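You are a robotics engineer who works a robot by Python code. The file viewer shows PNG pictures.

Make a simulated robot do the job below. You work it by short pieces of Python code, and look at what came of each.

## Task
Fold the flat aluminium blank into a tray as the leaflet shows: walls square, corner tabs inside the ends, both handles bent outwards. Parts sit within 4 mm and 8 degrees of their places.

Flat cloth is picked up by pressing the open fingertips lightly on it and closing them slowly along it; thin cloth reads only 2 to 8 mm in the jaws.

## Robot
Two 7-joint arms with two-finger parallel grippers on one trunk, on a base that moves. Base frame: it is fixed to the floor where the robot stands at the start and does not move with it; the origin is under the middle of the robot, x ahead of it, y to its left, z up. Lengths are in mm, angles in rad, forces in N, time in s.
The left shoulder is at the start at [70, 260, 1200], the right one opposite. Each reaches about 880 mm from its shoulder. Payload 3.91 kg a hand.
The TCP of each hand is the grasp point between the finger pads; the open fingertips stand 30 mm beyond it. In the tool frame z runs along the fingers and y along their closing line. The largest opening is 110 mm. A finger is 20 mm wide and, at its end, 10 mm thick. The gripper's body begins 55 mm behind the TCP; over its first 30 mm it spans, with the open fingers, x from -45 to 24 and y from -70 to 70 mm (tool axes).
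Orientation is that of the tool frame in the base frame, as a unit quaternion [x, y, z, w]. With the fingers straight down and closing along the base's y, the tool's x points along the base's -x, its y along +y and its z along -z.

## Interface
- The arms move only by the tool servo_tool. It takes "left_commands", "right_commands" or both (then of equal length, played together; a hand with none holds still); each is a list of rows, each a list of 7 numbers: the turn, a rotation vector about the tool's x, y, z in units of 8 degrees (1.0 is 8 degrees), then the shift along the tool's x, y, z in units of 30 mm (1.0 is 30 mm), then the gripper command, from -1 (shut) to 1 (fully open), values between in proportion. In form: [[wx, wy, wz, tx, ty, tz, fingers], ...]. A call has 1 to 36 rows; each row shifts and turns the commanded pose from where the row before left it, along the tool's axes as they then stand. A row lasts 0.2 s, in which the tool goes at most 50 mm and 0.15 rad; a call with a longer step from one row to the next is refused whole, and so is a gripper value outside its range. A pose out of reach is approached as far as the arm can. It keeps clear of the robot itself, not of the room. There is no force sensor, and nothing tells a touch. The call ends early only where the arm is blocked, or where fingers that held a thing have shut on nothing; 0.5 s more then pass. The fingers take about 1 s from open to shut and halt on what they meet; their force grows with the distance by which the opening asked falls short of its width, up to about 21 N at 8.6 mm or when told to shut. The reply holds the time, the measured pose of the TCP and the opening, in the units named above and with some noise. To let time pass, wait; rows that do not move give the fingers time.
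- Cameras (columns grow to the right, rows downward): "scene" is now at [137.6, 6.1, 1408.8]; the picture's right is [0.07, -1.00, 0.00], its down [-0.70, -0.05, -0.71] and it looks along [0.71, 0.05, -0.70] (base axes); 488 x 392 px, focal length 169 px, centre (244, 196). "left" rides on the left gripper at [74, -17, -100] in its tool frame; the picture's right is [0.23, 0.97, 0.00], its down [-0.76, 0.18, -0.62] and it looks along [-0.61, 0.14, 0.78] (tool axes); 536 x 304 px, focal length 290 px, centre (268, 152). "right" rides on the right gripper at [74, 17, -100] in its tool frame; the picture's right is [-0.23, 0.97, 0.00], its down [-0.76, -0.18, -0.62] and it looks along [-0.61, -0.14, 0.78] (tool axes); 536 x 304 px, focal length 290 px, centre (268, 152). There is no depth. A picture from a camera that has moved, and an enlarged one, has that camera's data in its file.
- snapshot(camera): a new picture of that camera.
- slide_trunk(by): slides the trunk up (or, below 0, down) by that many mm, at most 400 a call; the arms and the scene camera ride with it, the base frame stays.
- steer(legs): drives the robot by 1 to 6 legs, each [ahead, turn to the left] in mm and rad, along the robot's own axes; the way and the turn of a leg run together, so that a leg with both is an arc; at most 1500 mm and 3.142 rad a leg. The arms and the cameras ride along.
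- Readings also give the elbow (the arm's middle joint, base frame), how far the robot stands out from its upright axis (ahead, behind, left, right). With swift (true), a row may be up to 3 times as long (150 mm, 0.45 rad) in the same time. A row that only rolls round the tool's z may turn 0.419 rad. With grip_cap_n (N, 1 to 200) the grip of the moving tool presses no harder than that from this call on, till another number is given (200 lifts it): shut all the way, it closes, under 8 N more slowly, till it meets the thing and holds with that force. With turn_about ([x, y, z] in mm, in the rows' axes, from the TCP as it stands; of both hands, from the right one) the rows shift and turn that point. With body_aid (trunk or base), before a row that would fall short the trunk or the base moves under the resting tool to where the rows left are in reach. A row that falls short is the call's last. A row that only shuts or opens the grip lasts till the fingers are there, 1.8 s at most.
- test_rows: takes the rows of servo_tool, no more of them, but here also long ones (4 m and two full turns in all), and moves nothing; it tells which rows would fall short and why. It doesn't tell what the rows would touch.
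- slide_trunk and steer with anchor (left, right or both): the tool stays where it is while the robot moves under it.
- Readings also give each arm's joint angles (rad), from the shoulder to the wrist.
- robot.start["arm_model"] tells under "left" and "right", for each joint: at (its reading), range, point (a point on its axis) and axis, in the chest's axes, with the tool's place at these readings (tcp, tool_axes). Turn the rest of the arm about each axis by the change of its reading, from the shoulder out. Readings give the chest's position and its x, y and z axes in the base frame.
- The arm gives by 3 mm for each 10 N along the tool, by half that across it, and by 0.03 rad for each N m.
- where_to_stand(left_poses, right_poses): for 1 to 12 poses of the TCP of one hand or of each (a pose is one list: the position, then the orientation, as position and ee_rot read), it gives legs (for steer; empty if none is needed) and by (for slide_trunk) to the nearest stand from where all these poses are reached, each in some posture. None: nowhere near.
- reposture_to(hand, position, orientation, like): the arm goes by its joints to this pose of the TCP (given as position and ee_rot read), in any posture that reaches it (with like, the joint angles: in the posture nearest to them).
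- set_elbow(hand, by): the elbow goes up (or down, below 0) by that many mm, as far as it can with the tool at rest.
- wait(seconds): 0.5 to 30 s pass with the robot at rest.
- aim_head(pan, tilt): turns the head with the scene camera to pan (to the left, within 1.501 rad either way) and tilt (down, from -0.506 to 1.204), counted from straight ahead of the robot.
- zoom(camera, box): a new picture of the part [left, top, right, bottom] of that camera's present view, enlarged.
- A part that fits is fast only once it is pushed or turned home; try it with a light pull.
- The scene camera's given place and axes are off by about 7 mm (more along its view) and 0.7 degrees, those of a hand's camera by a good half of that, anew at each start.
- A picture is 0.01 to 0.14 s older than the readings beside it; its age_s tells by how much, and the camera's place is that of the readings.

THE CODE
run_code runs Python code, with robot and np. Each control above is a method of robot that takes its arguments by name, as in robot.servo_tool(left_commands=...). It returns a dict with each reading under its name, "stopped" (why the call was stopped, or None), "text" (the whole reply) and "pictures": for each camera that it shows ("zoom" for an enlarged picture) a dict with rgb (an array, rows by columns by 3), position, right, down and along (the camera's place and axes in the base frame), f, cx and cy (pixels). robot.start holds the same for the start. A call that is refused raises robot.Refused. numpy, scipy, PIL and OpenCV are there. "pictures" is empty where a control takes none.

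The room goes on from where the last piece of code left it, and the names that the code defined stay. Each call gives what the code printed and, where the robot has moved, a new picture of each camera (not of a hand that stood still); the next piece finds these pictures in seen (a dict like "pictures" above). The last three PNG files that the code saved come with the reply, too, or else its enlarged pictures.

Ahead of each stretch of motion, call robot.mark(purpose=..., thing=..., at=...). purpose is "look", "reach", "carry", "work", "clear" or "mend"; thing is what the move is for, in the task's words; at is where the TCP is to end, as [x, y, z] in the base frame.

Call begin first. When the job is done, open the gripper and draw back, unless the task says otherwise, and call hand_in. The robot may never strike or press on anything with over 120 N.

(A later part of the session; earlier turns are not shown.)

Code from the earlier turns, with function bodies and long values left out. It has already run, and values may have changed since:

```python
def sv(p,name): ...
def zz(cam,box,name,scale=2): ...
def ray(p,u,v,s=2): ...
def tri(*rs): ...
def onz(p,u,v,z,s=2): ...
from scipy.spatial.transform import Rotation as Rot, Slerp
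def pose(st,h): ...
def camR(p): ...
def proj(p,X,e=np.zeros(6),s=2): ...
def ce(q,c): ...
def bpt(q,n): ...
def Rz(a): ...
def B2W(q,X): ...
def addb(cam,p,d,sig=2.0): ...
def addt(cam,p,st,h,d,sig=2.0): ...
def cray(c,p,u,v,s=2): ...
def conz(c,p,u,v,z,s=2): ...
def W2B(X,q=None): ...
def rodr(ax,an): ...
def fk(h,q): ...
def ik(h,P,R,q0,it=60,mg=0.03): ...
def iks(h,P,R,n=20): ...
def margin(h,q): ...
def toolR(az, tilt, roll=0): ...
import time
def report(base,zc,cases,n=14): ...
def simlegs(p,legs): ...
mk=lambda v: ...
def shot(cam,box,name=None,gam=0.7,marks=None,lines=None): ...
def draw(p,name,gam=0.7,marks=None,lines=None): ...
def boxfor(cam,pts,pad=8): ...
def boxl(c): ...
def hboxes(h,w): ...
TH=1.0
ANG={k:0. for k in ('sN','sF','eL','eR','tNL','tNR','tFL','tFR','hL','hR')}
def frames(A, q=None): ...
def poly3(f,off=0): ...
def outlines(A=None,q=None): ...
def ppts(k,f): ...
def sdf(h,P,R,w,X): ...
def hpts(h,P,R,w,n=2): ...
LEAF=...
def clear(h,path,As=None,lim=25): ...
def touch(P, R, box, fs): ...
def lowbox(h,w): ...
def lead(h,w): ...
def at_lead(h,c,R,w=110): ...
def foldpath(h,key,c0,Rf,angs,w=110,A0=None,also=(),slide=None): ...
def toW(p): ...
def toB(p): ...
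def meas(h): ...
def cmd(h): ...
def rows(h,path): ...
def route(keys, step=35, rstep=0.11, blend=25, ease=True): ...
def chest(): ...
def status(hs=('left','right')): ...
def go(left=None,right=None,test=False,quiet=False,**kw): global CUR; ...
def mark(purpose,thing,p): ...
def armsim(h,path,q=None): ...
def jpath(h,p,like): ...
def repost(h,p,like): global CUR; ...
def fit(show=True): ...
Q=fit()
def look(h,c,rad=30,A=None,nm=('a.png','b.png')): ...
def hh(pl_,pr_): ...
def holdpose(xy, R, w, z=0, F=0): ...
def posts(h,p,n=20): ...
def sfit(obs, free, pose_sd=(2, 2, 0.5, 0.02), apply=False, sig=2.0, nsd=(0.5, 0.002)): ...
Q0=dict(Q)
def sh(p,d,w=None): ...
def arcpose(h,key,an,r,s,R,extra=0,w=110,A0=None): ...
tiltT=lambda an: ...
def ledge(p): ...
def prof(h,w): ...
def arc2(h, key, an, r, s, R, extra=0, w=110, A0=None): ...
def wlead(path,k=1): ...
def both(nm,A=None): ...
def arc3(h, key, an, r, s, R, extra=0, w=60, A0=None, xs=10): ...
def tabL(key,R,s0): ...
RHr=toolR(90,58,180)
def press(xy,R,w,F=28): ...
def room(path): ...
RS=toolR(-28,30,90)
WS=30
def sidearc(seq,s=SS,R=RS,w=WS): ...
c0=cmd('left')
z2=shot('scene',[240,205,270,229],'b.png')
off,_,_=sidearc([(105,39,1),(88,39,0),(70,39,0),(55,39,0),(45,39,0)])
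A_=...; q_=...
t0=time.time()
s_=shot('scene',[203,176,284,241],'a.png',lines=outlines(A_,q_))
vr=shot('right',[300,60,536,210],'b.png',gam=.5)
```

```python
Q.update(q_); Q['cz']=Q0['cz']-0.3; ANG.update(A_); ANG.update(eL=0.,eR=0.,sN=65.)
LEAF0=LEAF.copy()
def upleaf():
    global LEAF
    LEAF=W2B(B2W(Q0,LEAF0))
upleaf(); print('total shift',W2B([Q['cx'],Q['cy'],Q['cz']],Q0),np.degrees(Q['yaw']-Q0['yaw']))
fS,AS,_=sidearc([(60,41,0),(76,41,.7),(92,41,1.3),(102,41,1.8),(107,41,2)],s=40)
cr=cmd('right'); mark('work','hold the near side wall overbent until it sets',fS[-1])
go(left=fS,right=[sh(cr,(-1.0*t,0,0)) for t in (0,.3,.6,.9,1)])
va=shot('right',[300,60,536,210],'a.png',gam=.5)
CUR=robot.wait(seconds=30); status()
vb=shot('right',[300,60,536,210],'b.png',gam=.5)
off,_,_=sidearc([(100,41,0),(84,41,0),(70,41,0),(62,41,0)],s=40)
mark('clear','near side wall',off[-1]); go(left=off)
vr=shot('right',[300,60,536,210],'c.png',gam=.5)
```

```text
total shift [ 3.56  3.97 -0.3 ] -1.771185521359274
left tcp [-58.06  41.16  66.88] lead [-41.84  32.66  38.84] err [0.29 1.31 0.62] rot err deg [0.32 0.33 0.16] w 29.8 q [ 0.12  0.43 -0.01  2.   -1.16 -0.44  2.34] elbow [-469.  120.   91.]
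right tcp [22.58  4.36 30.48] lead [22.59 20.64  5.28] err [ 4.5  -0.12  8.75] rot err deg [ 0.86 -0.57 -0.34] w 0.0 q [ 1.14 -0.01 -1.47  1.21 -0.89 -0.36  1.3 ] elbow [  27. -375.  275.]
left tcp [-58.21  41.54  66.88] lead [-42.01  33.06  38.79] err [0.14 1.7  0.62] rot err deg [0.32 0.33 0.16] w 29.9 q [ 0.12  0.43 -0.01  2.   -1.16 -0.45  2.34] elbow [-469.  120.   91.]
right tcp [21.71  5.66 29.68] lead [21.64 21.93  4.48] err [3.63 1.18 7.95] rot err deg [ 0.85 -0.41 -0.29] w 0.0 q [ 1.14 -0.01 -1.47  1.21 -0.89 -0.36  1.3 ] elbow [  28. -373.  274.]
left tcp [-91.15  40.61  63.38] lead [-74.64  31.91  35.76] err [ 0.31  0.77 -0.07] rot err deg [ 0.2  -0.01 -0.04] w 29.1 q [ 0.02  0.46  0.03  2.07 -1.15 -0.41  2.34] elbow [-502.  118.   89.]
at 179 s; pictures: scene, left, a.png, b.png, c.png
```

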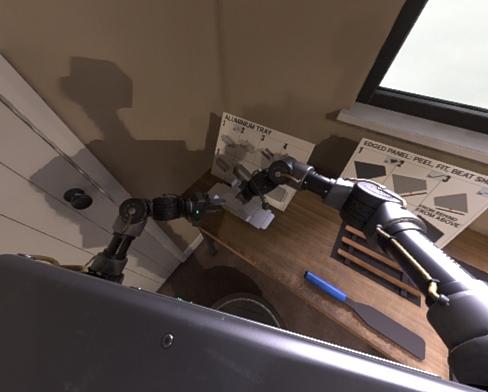

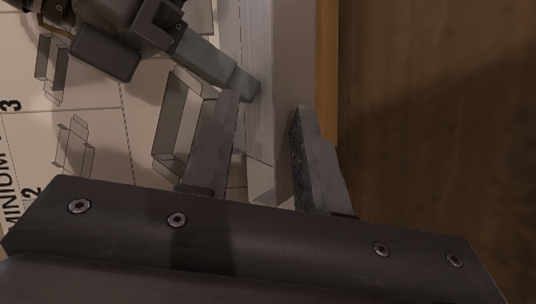

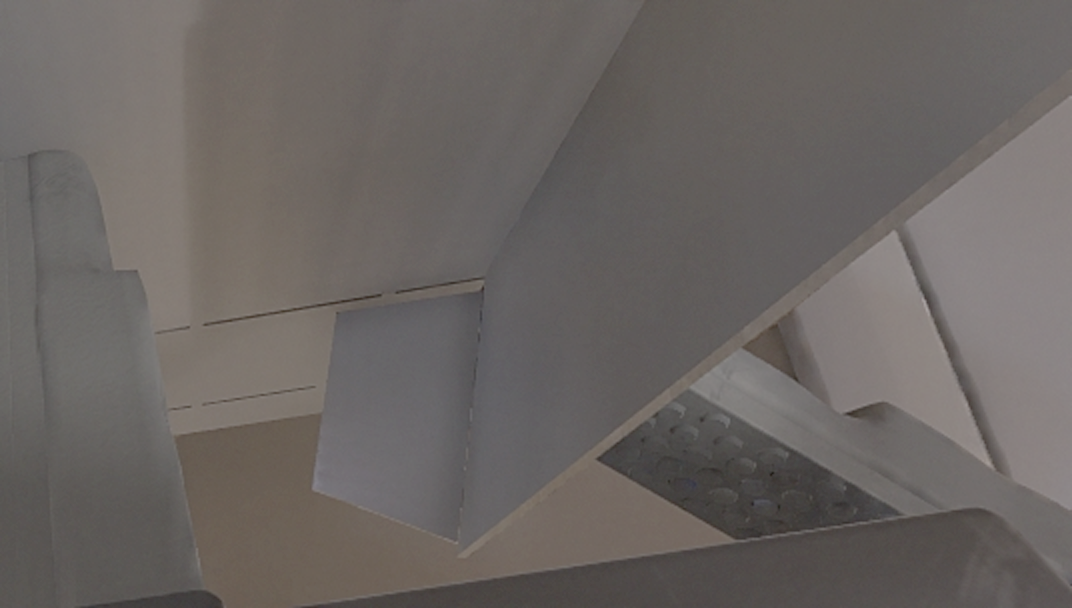

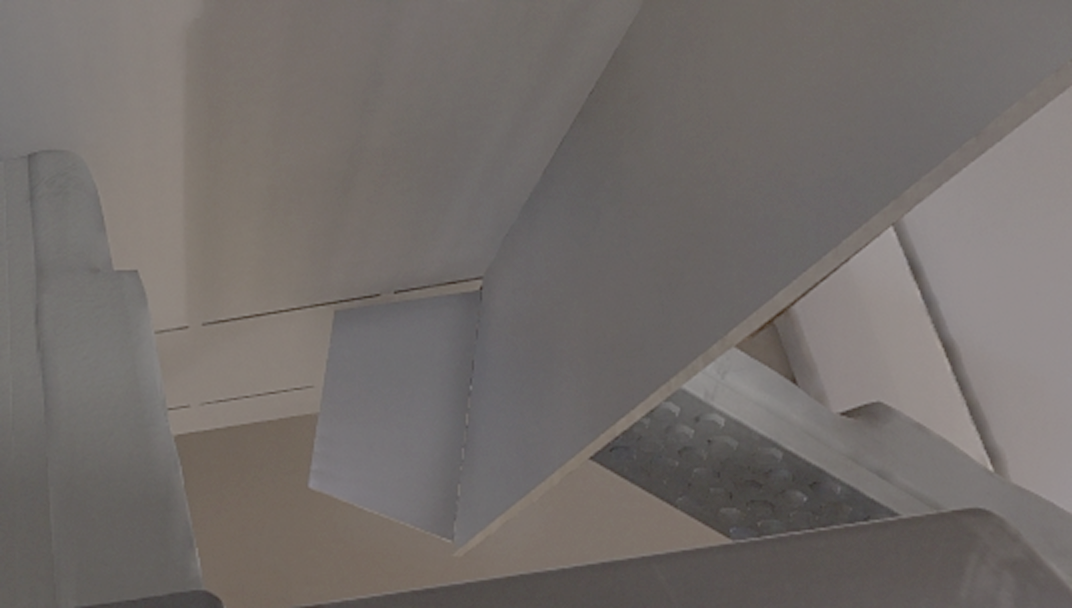

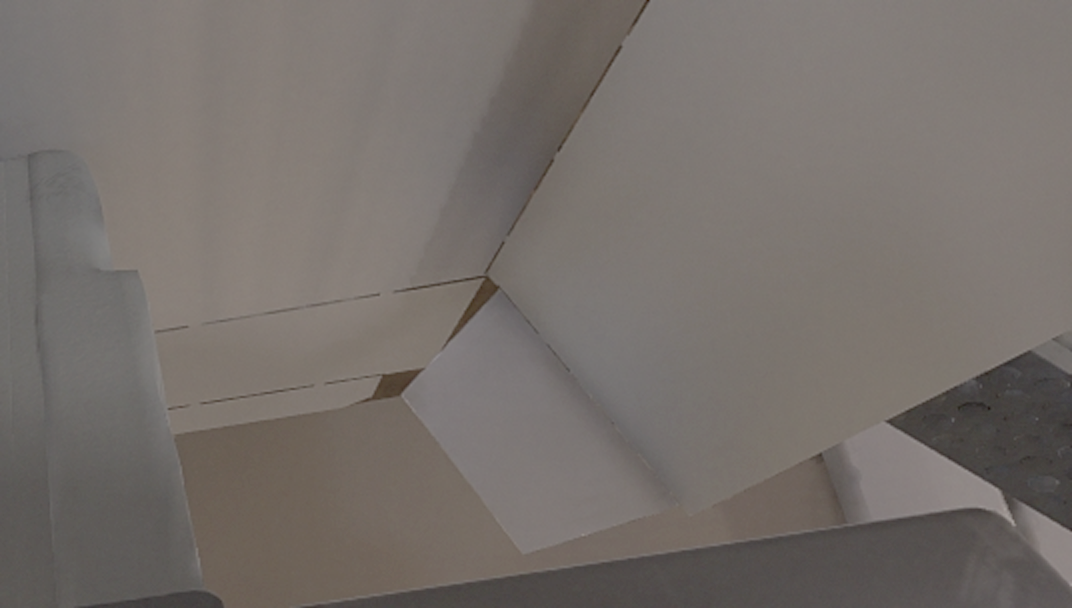

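```python
ANG['sN']=66.
def Ry(d): return Rot.from_rotvec([0,np.radians(d),0]).as_matrix()
def Rx(d): return Rot.from_rotvec([np.radians(d),0,0]).as_matrix()
def pinchS(key,an,y,d,w,R0=RHr,dn=0):
    # fingers astride a side wall at angle an; lowest tip edge d above the fold line
    sg=-1 if key=='sN' else 1; T=Ry(-sg*(an-90)); P,R,_=holdpose((0,0),R0,w,z=d)
    return (np.array([sg*Q['a'],y,-TH/2])+T@(P+[-sg*dn,0,0]),T@R,w)
YP=0
cr=cmd('right'); m=meas('right')
up=[(m[0]+[-.5,0,-3],cr[1],0),(m[0]+[0,0,3],cr[1],0)]
pa=route([up[-1],holdpose((5,YP),RHr,15,z=45),pinchS('sN',72,YP,66,30),pinchS('sN',68,YP,45,30),pinchS('sN',68,YP,2.5,16)],step=22,blend=12)
lb=route([cmd('left'),sh(cmd('left'),(-35,50,12))],step=15)
print(clear('right',pa),hh(lb,up+pa)); 
an_=[68,76,85,94,102,107,108]
rot=[pinchS('sN',an,YP,max(2.5,1+10*np.tan(np.radians(an-90))),0) for an in an_]; print(clear('right',rot,[dict(ANG,sN=x) for x in an_]),hh(lb[-1:],rot))
go(left=lb,right=up+pa+rot,test=True); room(lb)
```

```text
fl 5.4(tm@12), sN 6.3(fp@12), table 22.1(@12), sF 23.2(tm@0) (np.float64(40.0), 'L:tm', 'R:rail', 0)
sN -0.0(fm@0), fl 1.3(tm@4) (np.float64(72.9), 'L:tm', 'R:mot', 0)
22 rows: every row is in reach
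max Y elbow,wrist [148.87 212.87] knob centre dist 156 last q [-0.04  0.58  0.15  2.08 -1.18 -0.25  2.37] [-538.  149.  115.]
at 179 s; pictures: scene
```

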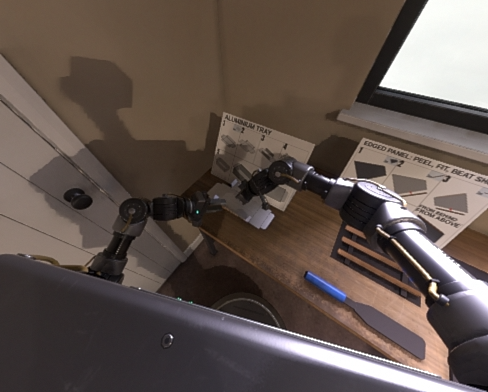

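```python
print('block corner',W2B(conz('scene',z2,268,556,Q['cz']-1)),W2B(conz('scene',z2,268,556,Q['cz']-31)))
pa=wlead(route([up[-1],holdpose((5,YP),RHr,15,z=45),pinchS('sN',72,YP,66,30),pinchS('sN',68,YP,45,30),pinchS('sN',67,YP,3.5,16)],step=22,blend=12))
mark('reach','near side wall at its fold line',pa[-1]); go(left=lb,right=up+pa)
s_=shot('scene',[203,176,284,241],'a.png',lines=outlines()); vr=shot('right',[0,0,536,304],'b.png',lines=outlines()); vl=shot('left',[200,0,460,150],'c.png',lines=outlines())
```

```text
block corner [-53.68 -83.33  -1.  ] [-40.43 -74.92 -31.  ]
left tcp [-126.93   90.93   74.88] lead [-110.49   82.25   47.2 ] err [-0.46  1.08 -0.57] rot err deg [0.19 0.17 0.02] w 29.1 q [-0.04  0.58  0.16  2.09 -1.19 -0.26  2.37] elbow [-536.  147.  114.]
right tcp [-64.4   -5.3   31.88] lead [-47.05  10.69  11.68] err [-0.25  2.12  0.86] rot err deg [ 0.22 -0.02  0.03] w 16.1 q [ 1.14 -0.1  -1.7   1.57 -0.91 -0.96  1.57] elbow [  11. -345.  266.]
at 183 s; pictures: scene, right, left, a.png, b.png, c.png
```

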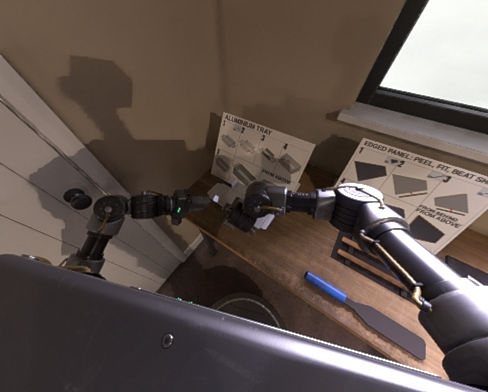

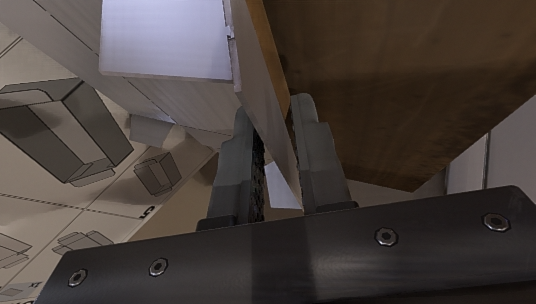

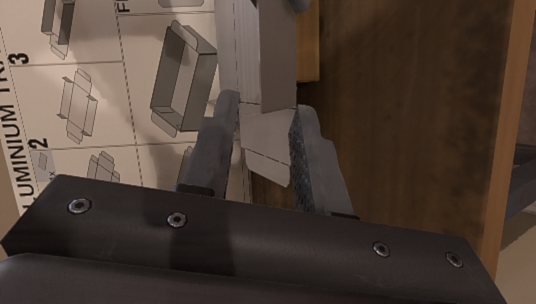

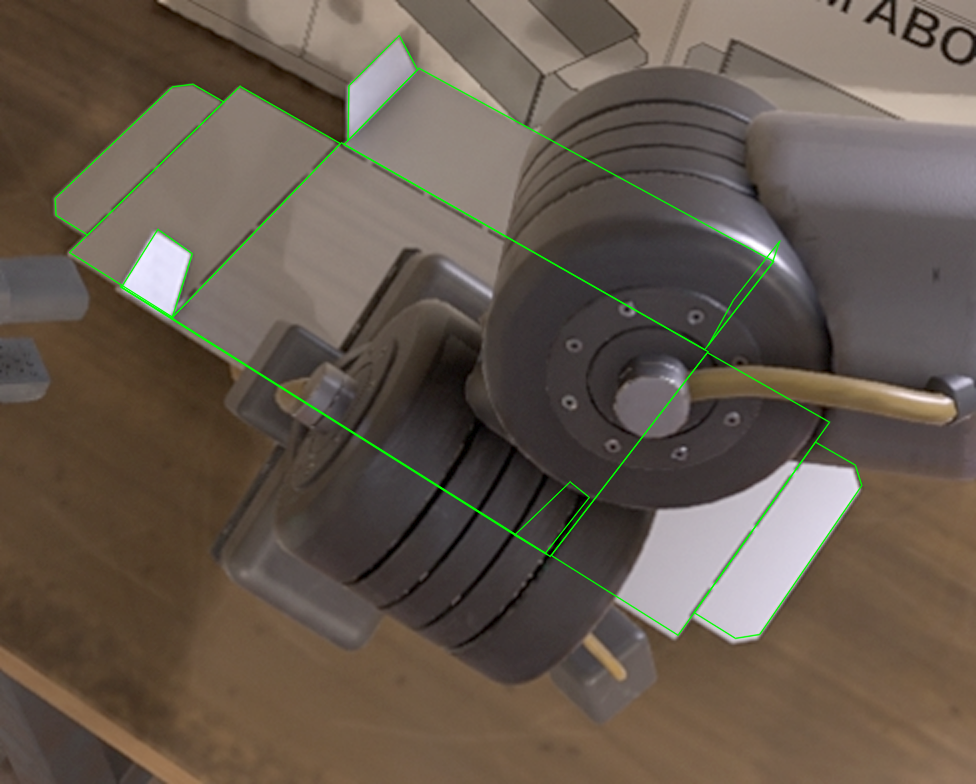

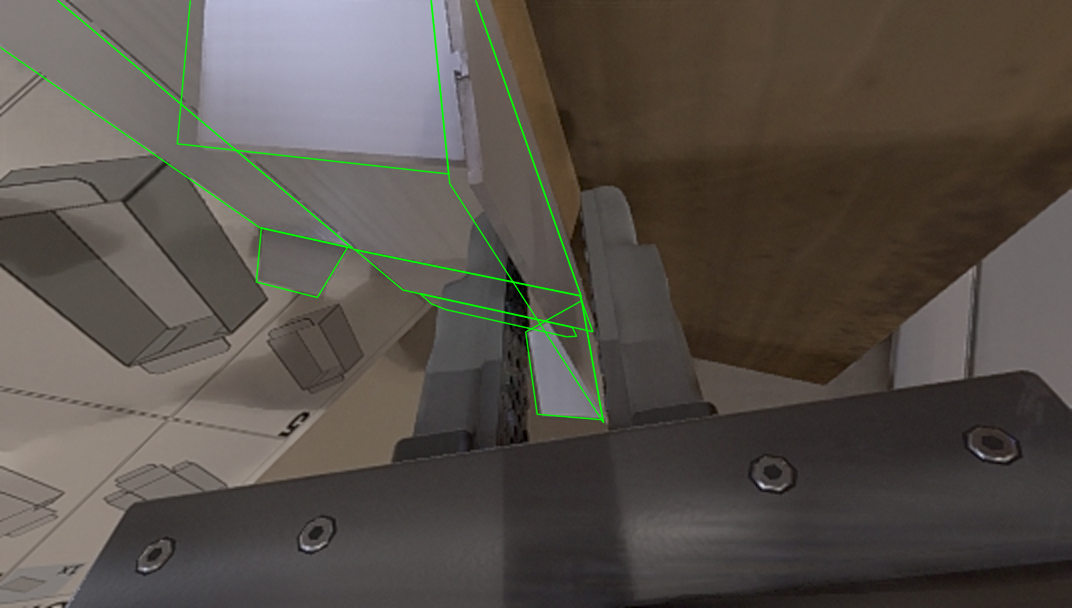

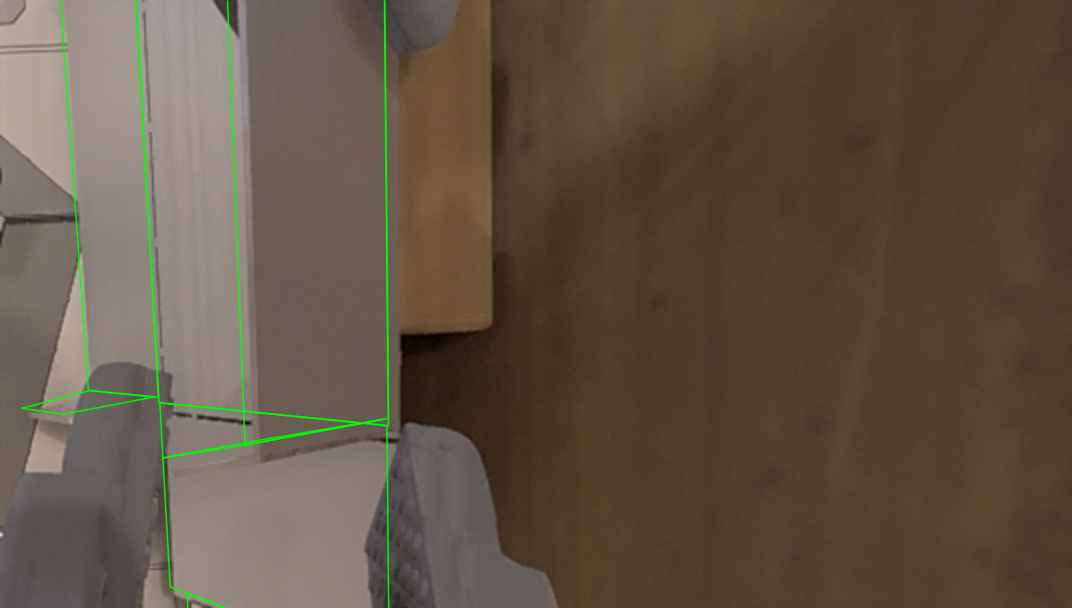

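```python
p_=pinchS('sN',67,YP,3.5,0)
mark('work','pinch the near side wall at its fold and turn it square',pinchS('sN',108,YP,3.5,0))
go(right=[p_])
go(right=[pinchS('sN',an,YP,3.5,0) for an in (72,79,87,95,102,107,108,108,108,108,108)])
vl=shot('left',[200,0,460,150],'a.png',lines=outlines(dict(ANG,sN=108)))
go(right=[pinchS('sN',an,YP,3.5,0) for an in (103,95,87,82)]+[pinchS('sN',82,YP,3.5,28)])
vl=shot('left',[200,0,460,150],'b.png',lines=outlines()); vr=shot('right',[0,0,536,304],'c.png',lines=outlines())
```

```text
right tcp [-64.32  -5.09  31.68] lead [-53.88  10.87   8.52] err [-0.18  2.33  0.66] rot err deg [ 0.16 -0.11 -0.01] w 1.0 q [ 1.14 -0.1  -1.7   1.57 -0.91 -0.96  1.57] elbow [  11. -345.  266.]
right tcp [-40.52  -6.82  31.98] lead [-47.91   9.09   7.64] err [-0.33  0.59 -0.08] rot err deg [ 0.05 -0.03  0.07] w 1.0 q [ 1.1   0.01 -1.43  1.27 -0.97 -0.16  1.5 ] elbow [  25. -381.  262.]
right tcp [-54.2   -6.23  32.98] lead [-36.81   9.61   9.72] err [ 1.33  1.19 -0.42] rot err deg [-0.16 -0.11  0.03] w 27.9 q [ 1.14 -0.03 -1.59  1.51 -0.92 -0.67  1.56] elbow [  23. -363.  271.]
at 188 s; pictures: scene, right, a.png, b.png, c.png
```

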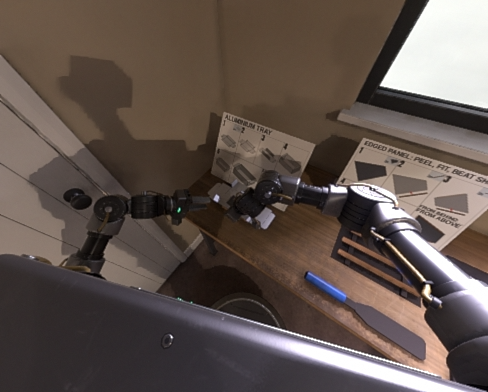

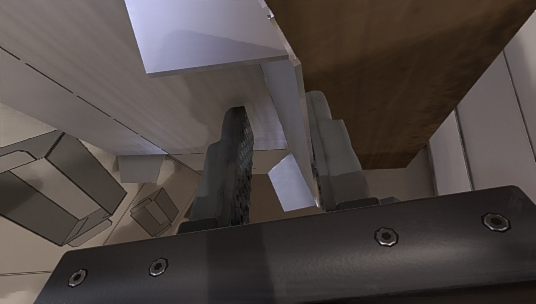

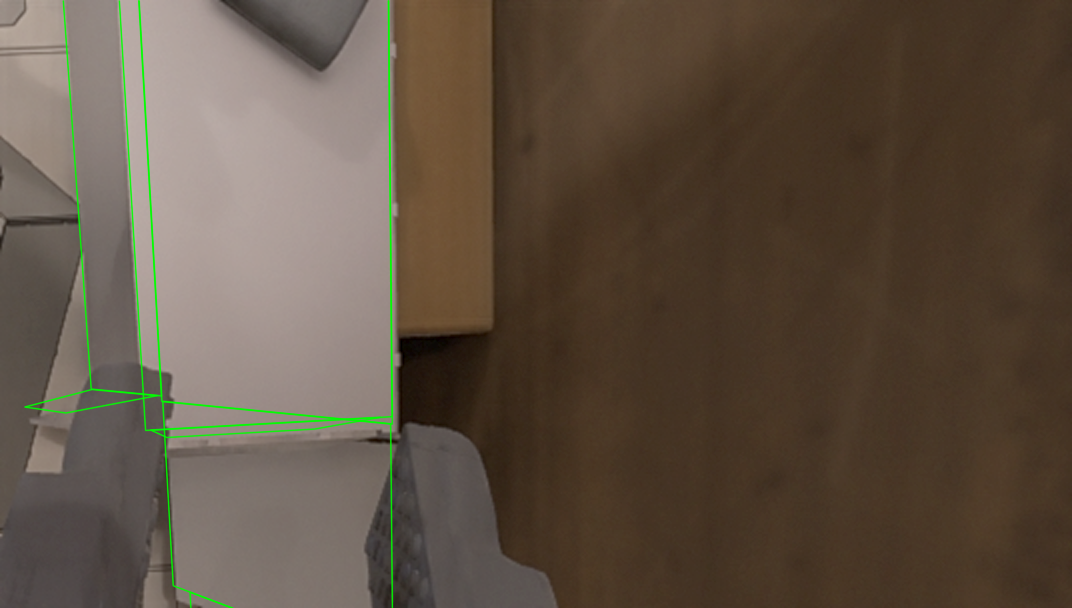

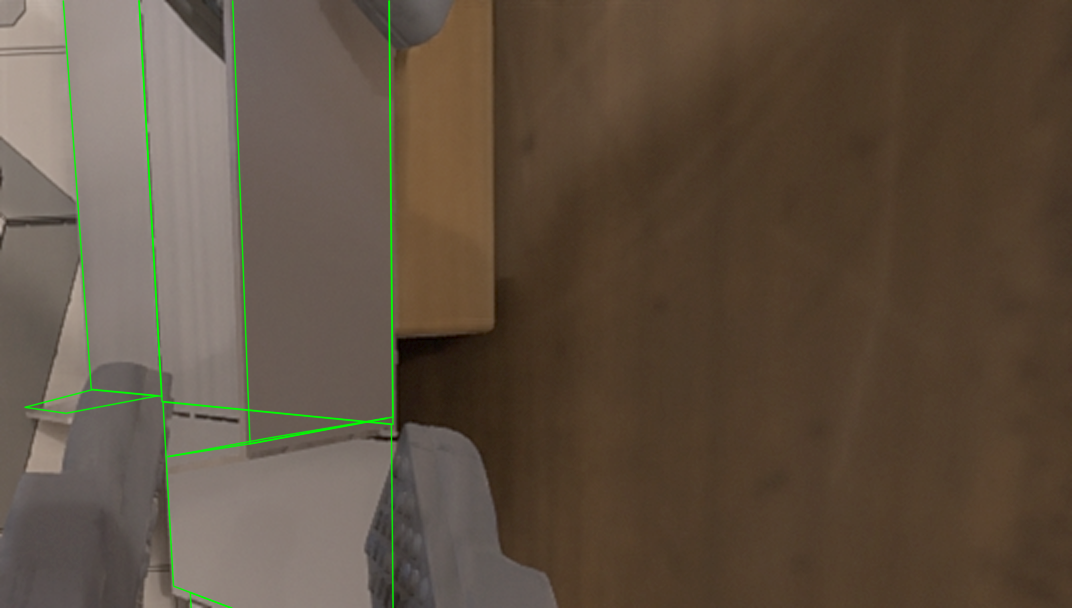

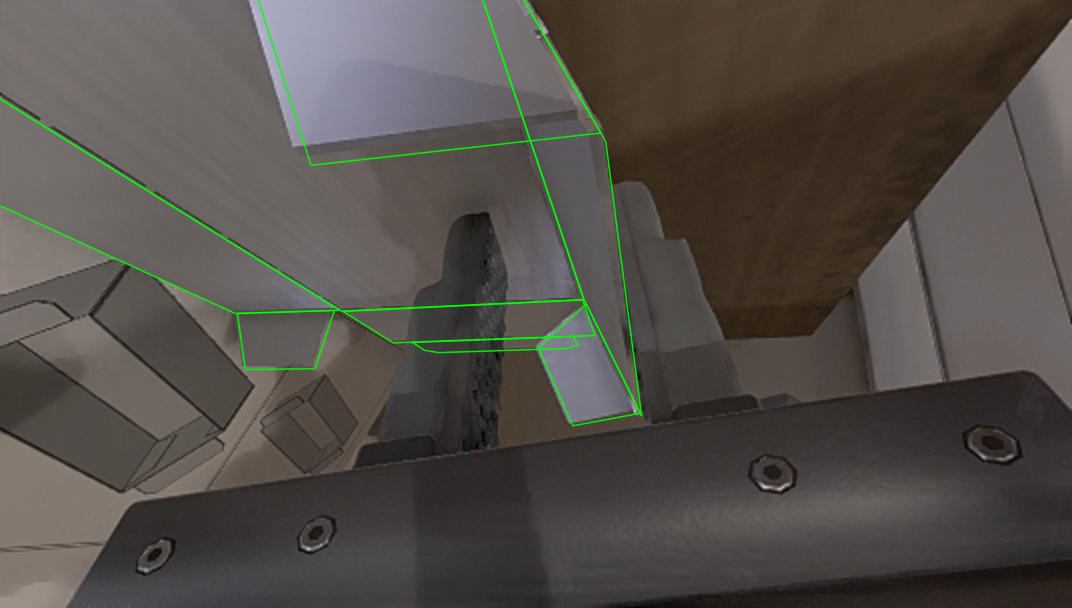

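```python
ANG['sN']=67.
DP=10
an_=[111,118,125,132]
rot=[pinchS('sN',an,YP,DP,0) for an in an_]; print(clear('right',rot,[dict(ANG,sN=x,tNL=t,tNR=t) for x,t in zip(an_,(80,50,35,25))]))
go(right=rot,test=True)
def under(h,c,R,w):
    # pose with the lowest point of the lower fingertip at c
    U=prof(h,w)@R.T; U=U[U[:,2]<U[:,2].min()+.01].mean(0); return (np.array(c,float)-U,R,w)
pe=[under('left',(-32,Q['b']+r*np.cos(np.radians(g)),-r*np.sin(np.radians(g))+z),RS,WS) for r,g,z in ((40,0,10),(40,0,1),(40,10,1.5),(40,22,3))]
print(clear('left',pe,[dict(ANG,sN=111,eL=g) for g in (0,0,-10,-22)]),clear('left',pe[-1:],[dict(ANG,sN=130,tNL=25,eL=-22)]),hh(pe,rot)); room(route([cmd('left'),pe[0]])+pe)
```

```text
sN -0.0(fm@2), fl 1.2(tm@3), tFR 12.7(body@3), sF 19.6(rail@3)
4 rows: every row is in reach
eL -0.7(tp@2), hL 1.7(tp@1), table 13.3(@3), tNL 13.8(tm@3) tNL -1.1(tm@0), eL -0.5(tp@0), hL 6.1(tp@0), table 13.3(@0), sN 19.7(tm@0) (np.float64(87.6), 'L:tm', 'R:tm', 3)
max Y elbow,wrist [159.17 251.26] knob centre dist 149 last q [ 0.18  0.5   0.02  1.65 -1.12 -0.24  2.1 ] [-460.  151.  108.]
at 188 s; pictures: scene
```

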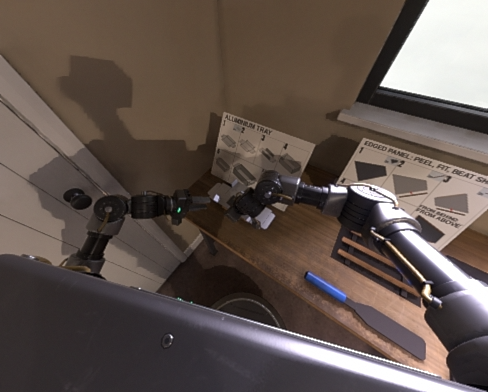

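```python
mark('mend','the blank, back from the leaflet',pinchS('sN',72,YP,DP,0))
go(right=[pinchS('sN',76,YP,7,20),pinchS('sN',70,YP,DP,12),pinchS('sN',70,YP,DP,0)])
Qa=dict(Q); Qb=dict(Q); tgt=B2W(Q0,[-7,1,0]); Qb.update(cx=tgt[0],cy=tgt[1],yaw=Q0['yaw'])
pw=[]
for t in (.15,.4,.7,.92,1):
    Q.update({k:Qa[k]+(Qb[k]-Qa[k])*t for k in ('cx','cy','yaw')}); pw.append(toW(pinchS('sN',70+4*t,YP,DP,0)))
upleaf(); go(right=[toB(p) for p in pw])
ANG['sN']=74.
s_=shot('scene',[203,176,284,241],'a.png',lines=outlines()); vl=shot('left',[200,20,500,200],'c.png',lines=outlines())
pe=[under('left',(6,Q['b']+r*np.cos(np.radians(g)),-r*np.sin(np.radians(g))+z),RS,WS) for r,g,z in ((42,0,9),(42,0,1),(42,8,0),(42,16,0),(42,22,0))]
pl_=route([cmd('left'),under('left',(-70,125,30),RS,WS),pe[0]],step=22,blend=12)
print(clear('left',pl_),clear('left',pe[-1:],[dict(ANG,sN=130,tNL=25,eL=-22)]),hh(pe,rot)); room(pl_+pe); go(left=pl_+pe,test=True)
```

```text
right tcp [-63.59  -6.1   37.48] lead [-54.33   9.75  13.75] err [ 1.11  1.31 -0.3 ] rot err deg [-0.12 -0.14  0.06] w 1.1 q [ 1.15 -0.09 -1.66  1.57 -0.96 -0.91  1.59] elbow [  12. -347.  274.]
right tcp [-62.04  -6.42  39.88] lead [-54.48   9.42  15.55] err [-0.04  0.99  1.22] rot err deg [-0.15 -0.17  0.05] w 1.0 q [ 1.14 -0.06 -1.64  1.6  -0.96 -0.84  1.58] elbow [  15. -356.  271.]
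eL 7.8(tp@8), hL 7.8(tp@8), tNL 23.5(tm@4), sN 24.2(tm@2) eL -1.7(tp@0), hL 2.2(tp@0), table 9.5(@0), tNL 19.1(fm@0) (np.float64(93.9), 'L:cam', 'R:rail', 0)
max Y elbow,wrist [176.44 255.13] knob centre dist 133 last q [ 0.22  0.47 -0.01  1.6  -1.08 -0.28  2.08] [-425.  161.  106.]
14 rows: every row is in reach
at 191 s; pictures: scene, right, a.png, c.png
```

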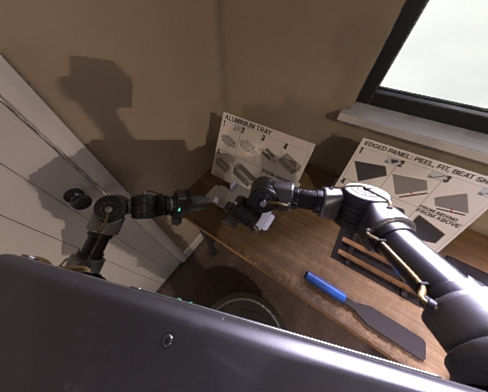

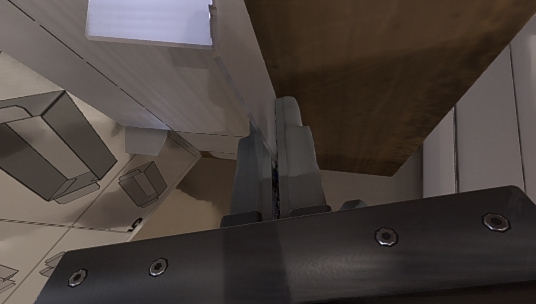

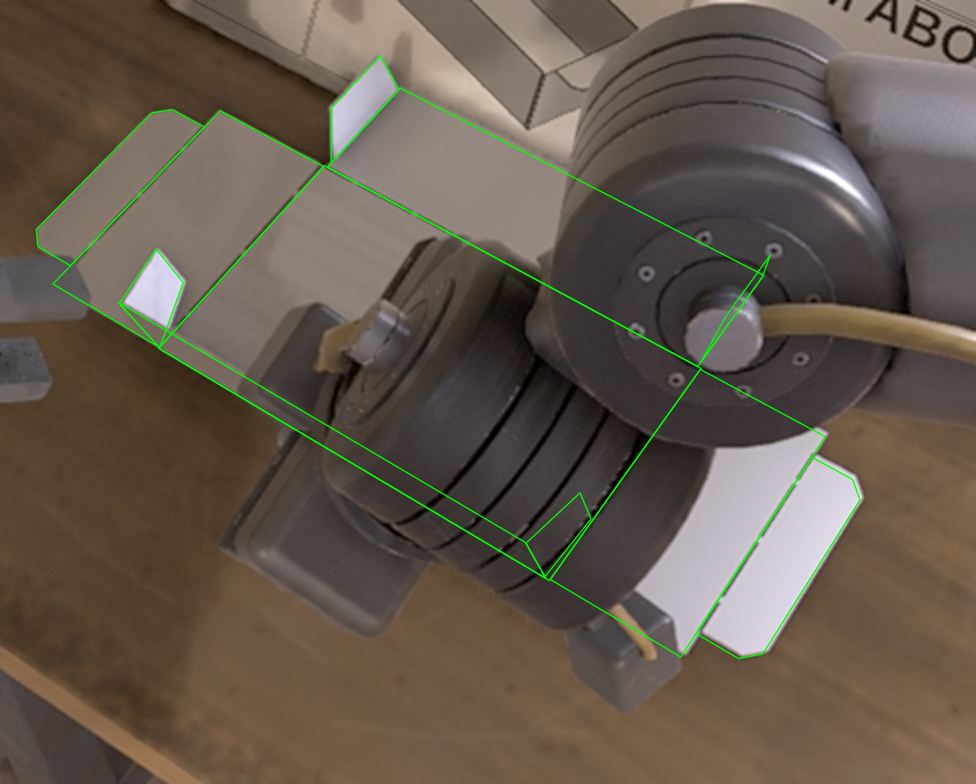

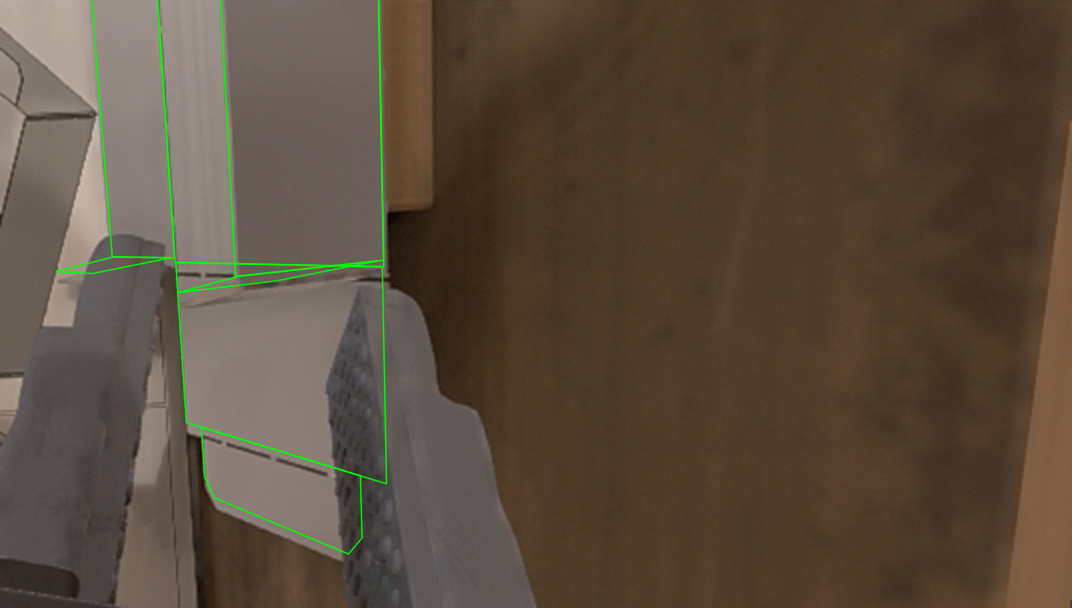

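```python
def pS(an,dz=-3): return sh(pinchS('sN',an,YP,DP,0),(0,0,dz))
pr_=[pS(an,-3*min(1,(an-74)/20)) for an in np.linspace(77,110,len(pl_))]
mark('work','overbend the near side wall, end flap tilted down for its tab',pS(122))
go(left=pl_+pe[1:],right=pr_+[pS(110)]*4+[pS(an,-3.5) for an in (113,116,119,121)])
A=dict(ANG,sN=120,tNL=45,tNR=45,eL=-22)
s_=shot('scene',[203,176,284,241],'a.png',lines=outlines(A)); vr=shot('right',[0,0,536,304],'b.png'); vl=shot('left',[0,0,536,304],'c.png')
```

```text
left tcp [ -5.7  129.3   21.98] lead [ 11.25 120.53  -5.15] err [-0.34 -0.08  2.81] rot err deg [ 0.13 -0.49  0.13] w 28.3 q [ 0.22  0.47 -0.02  1.6  -1.07 -0.27  2.08] elbow [-426.  161.  109.]
right tcp [-33.87  -6.87  36.28] lead [-44.38   9.14  13.07] err [-4.09  0.55  5.36] rot err deg [ 0.27 -1.32 -0.01] w 4.8 q [ 1.1  -0.01 -1.39  1.12 -1.03  0.08  1.47] elbow [  21. -374.  259.]
at 194 s; pictures: scene, right, left, a.png, b.png, c.png
```

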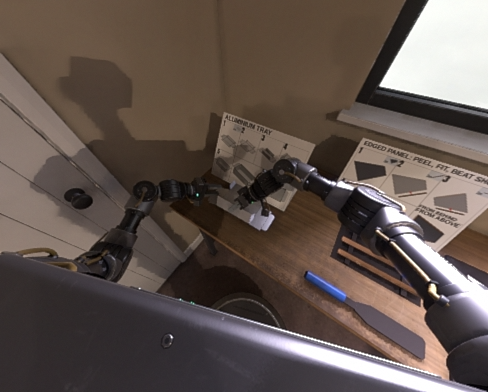

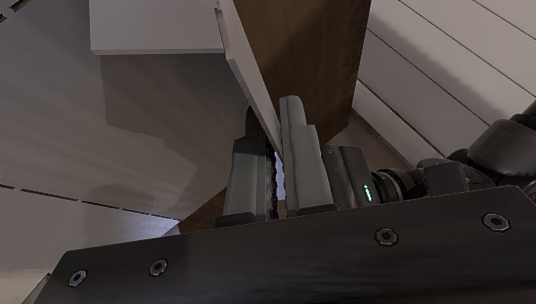

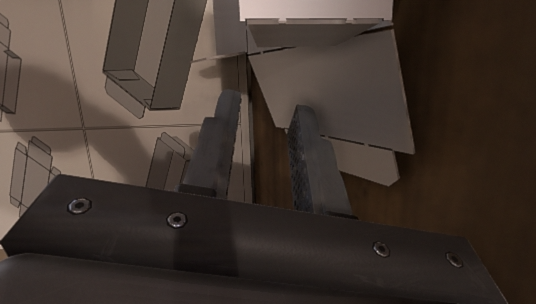

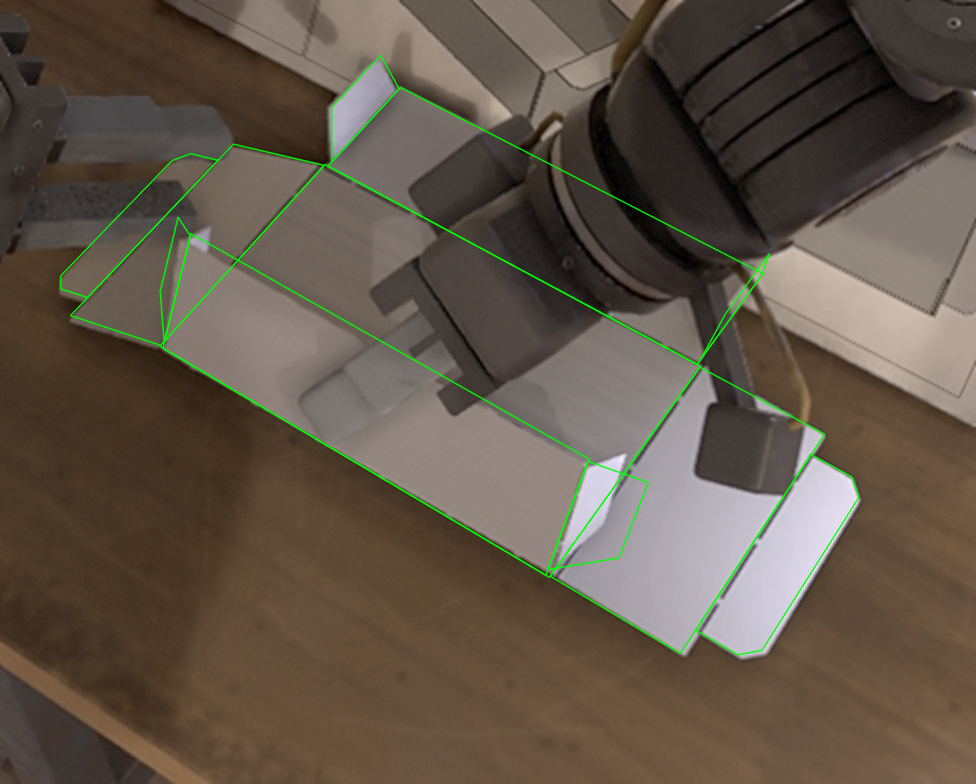

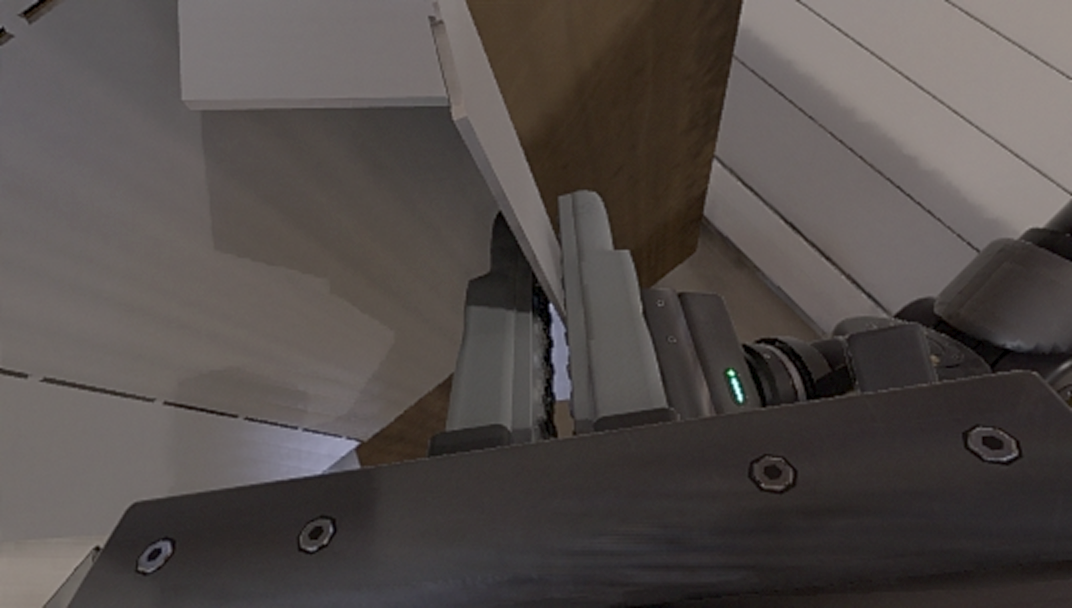

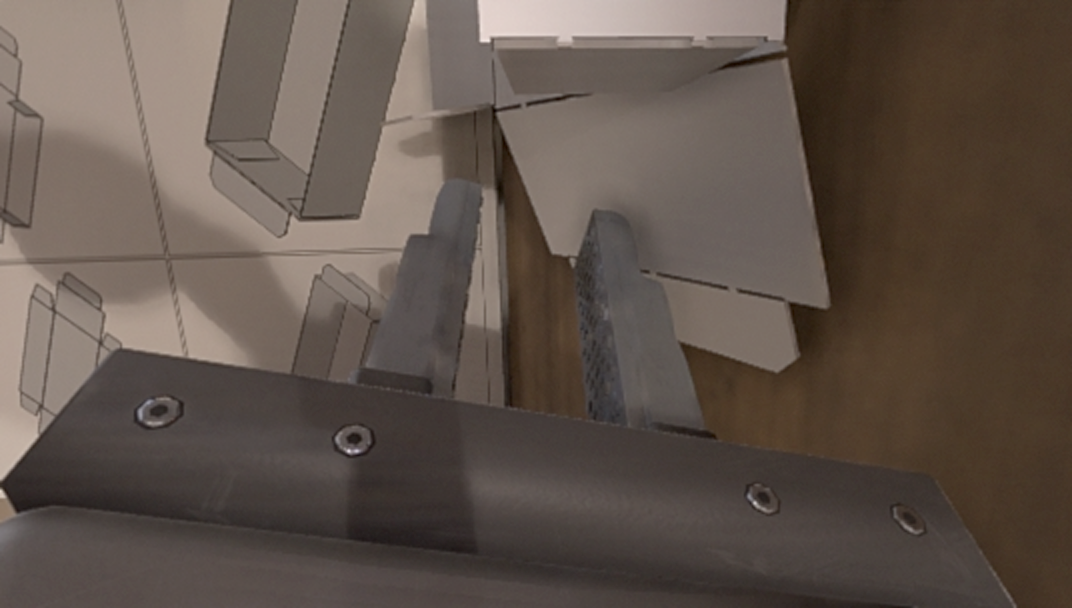

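```python
mark('clear','near side wall and left end flap',pinchS('sN',72,YP,DP,16))
go(left=[pe[4],pe[3],pe[2],pe[1],pe[0],sh(pe[0],(-3,0,10)),sh(pe[0],(-6,0,20))],right=[pS(115),pS(108),pS(100),pS(91,-2),pS(82,-1),pS(75,0),pS(72,0)])
go(right=[pinchS('sN',72,YP,DP,16)])
ANG['sN']=67.
s_=shot('scene',[203,176,284,241],'a.png',lines=outlines()); vr=shot('right',[0,0,536,304],'b.png',lines=outlines()); vl=shot('left',[0,0,536,304],'c.png',lines=outlines())
```

```text
Traceback (most recent call last):
  File "code78", line 3, in <module>
    go(left=[pe[4],pe[3],pe[2],pe[1],pe[0],sh(pe[0],(-3,0,10)),sh(pe[0],(-6,0,20))],right=[pS(115),pS(108),pS(100),pS(91,-2),pS(82,-1),pS(75,0),pS(72,0)])
    ~~^^^^^^^^^^^^^^^^^^^^^^^^^^^^^^^^^^^^^^^^^^^^^^^^^^^^^^^^^^^^^^^^^^^^^^^^^^^^^^^^^^^^^^^^^^^^^^^^^^^^^^^^^^^^^^^^^^^^^^^^^^^^^^^^^^^^^^^^^^^^^^^^^^^^
  File "code19", line 114, in go
    CUR=robot.servo_tool(**{h+'_commands':rows(h,p[i:i+36]) for h,p in ps_.items()},**kw)
Refused: row 4 steps farther than a row can; nothing moved
at 194 s; pictures: scene
```

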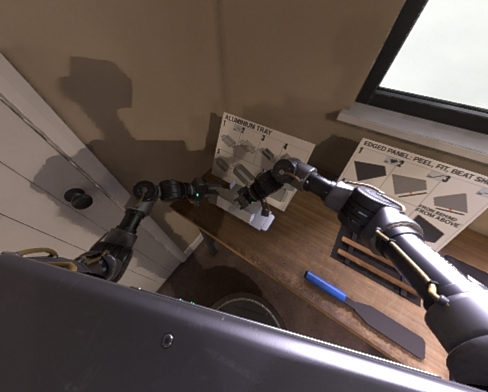

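```python
go(left=[pe[4],pe[3],pe[2],pe[1],pe[0],sh(pe[0],(-3,0,10)),sh(pe[0],(-6,0,20))],right=[pS(115),pS(108),pS(100),pS(92,-2),pS(84,-1),pS(77,0),pS(72,0)])
go(right=[pinchS('sN',72,YP,DP,16)])
ANG['sN']=67.
s_=shot('scene',[203,176,284,241],'a.png',lines=outlines()); vr=shot('right',[0,0,536,304],'b.png',lines=outlines()); vl=shot('left',[0,0,536,304],'c.png',lines=outlines())
```

```text
left tcp [-11.14 131.6   63.78] lead [  5.39 122.82  36.22] err [ 0.22 -0.84 -0.13] rot err deg [ 0.06  0.   -0.05] w 29.0 q [ 0.25  0.5   0.02  1.72 -1.17 -0.3   2.23] elbow [-426.  174.  117.]
right tcp [-63.41  -6.75  37.68] lead [-54.94   9.27  13.77] err [-0.06  0.66 -0.56] rot err deg [ 0.35 -0.22 -0.14] w 1.0 q [ 1.15 -0.07 -1.67  1.61 -0.94 -0.88  1.59] elbow [  15. -353.  271.]
right tcp [-63.55  -6.37  37.58] lead [-48.14   9.5   15.81] err [-0.19  1.05 -0.66] rot err deg [ 0.06  0.2  -0.23] w 15.9 q [ 1.15 -0.07 -1.66  1.61 -0.95 -0.87  1.59] elbow [  15. -349.  274.]
at 197 s; pictures: scene, right, left, a.png, b.png, c.png
```

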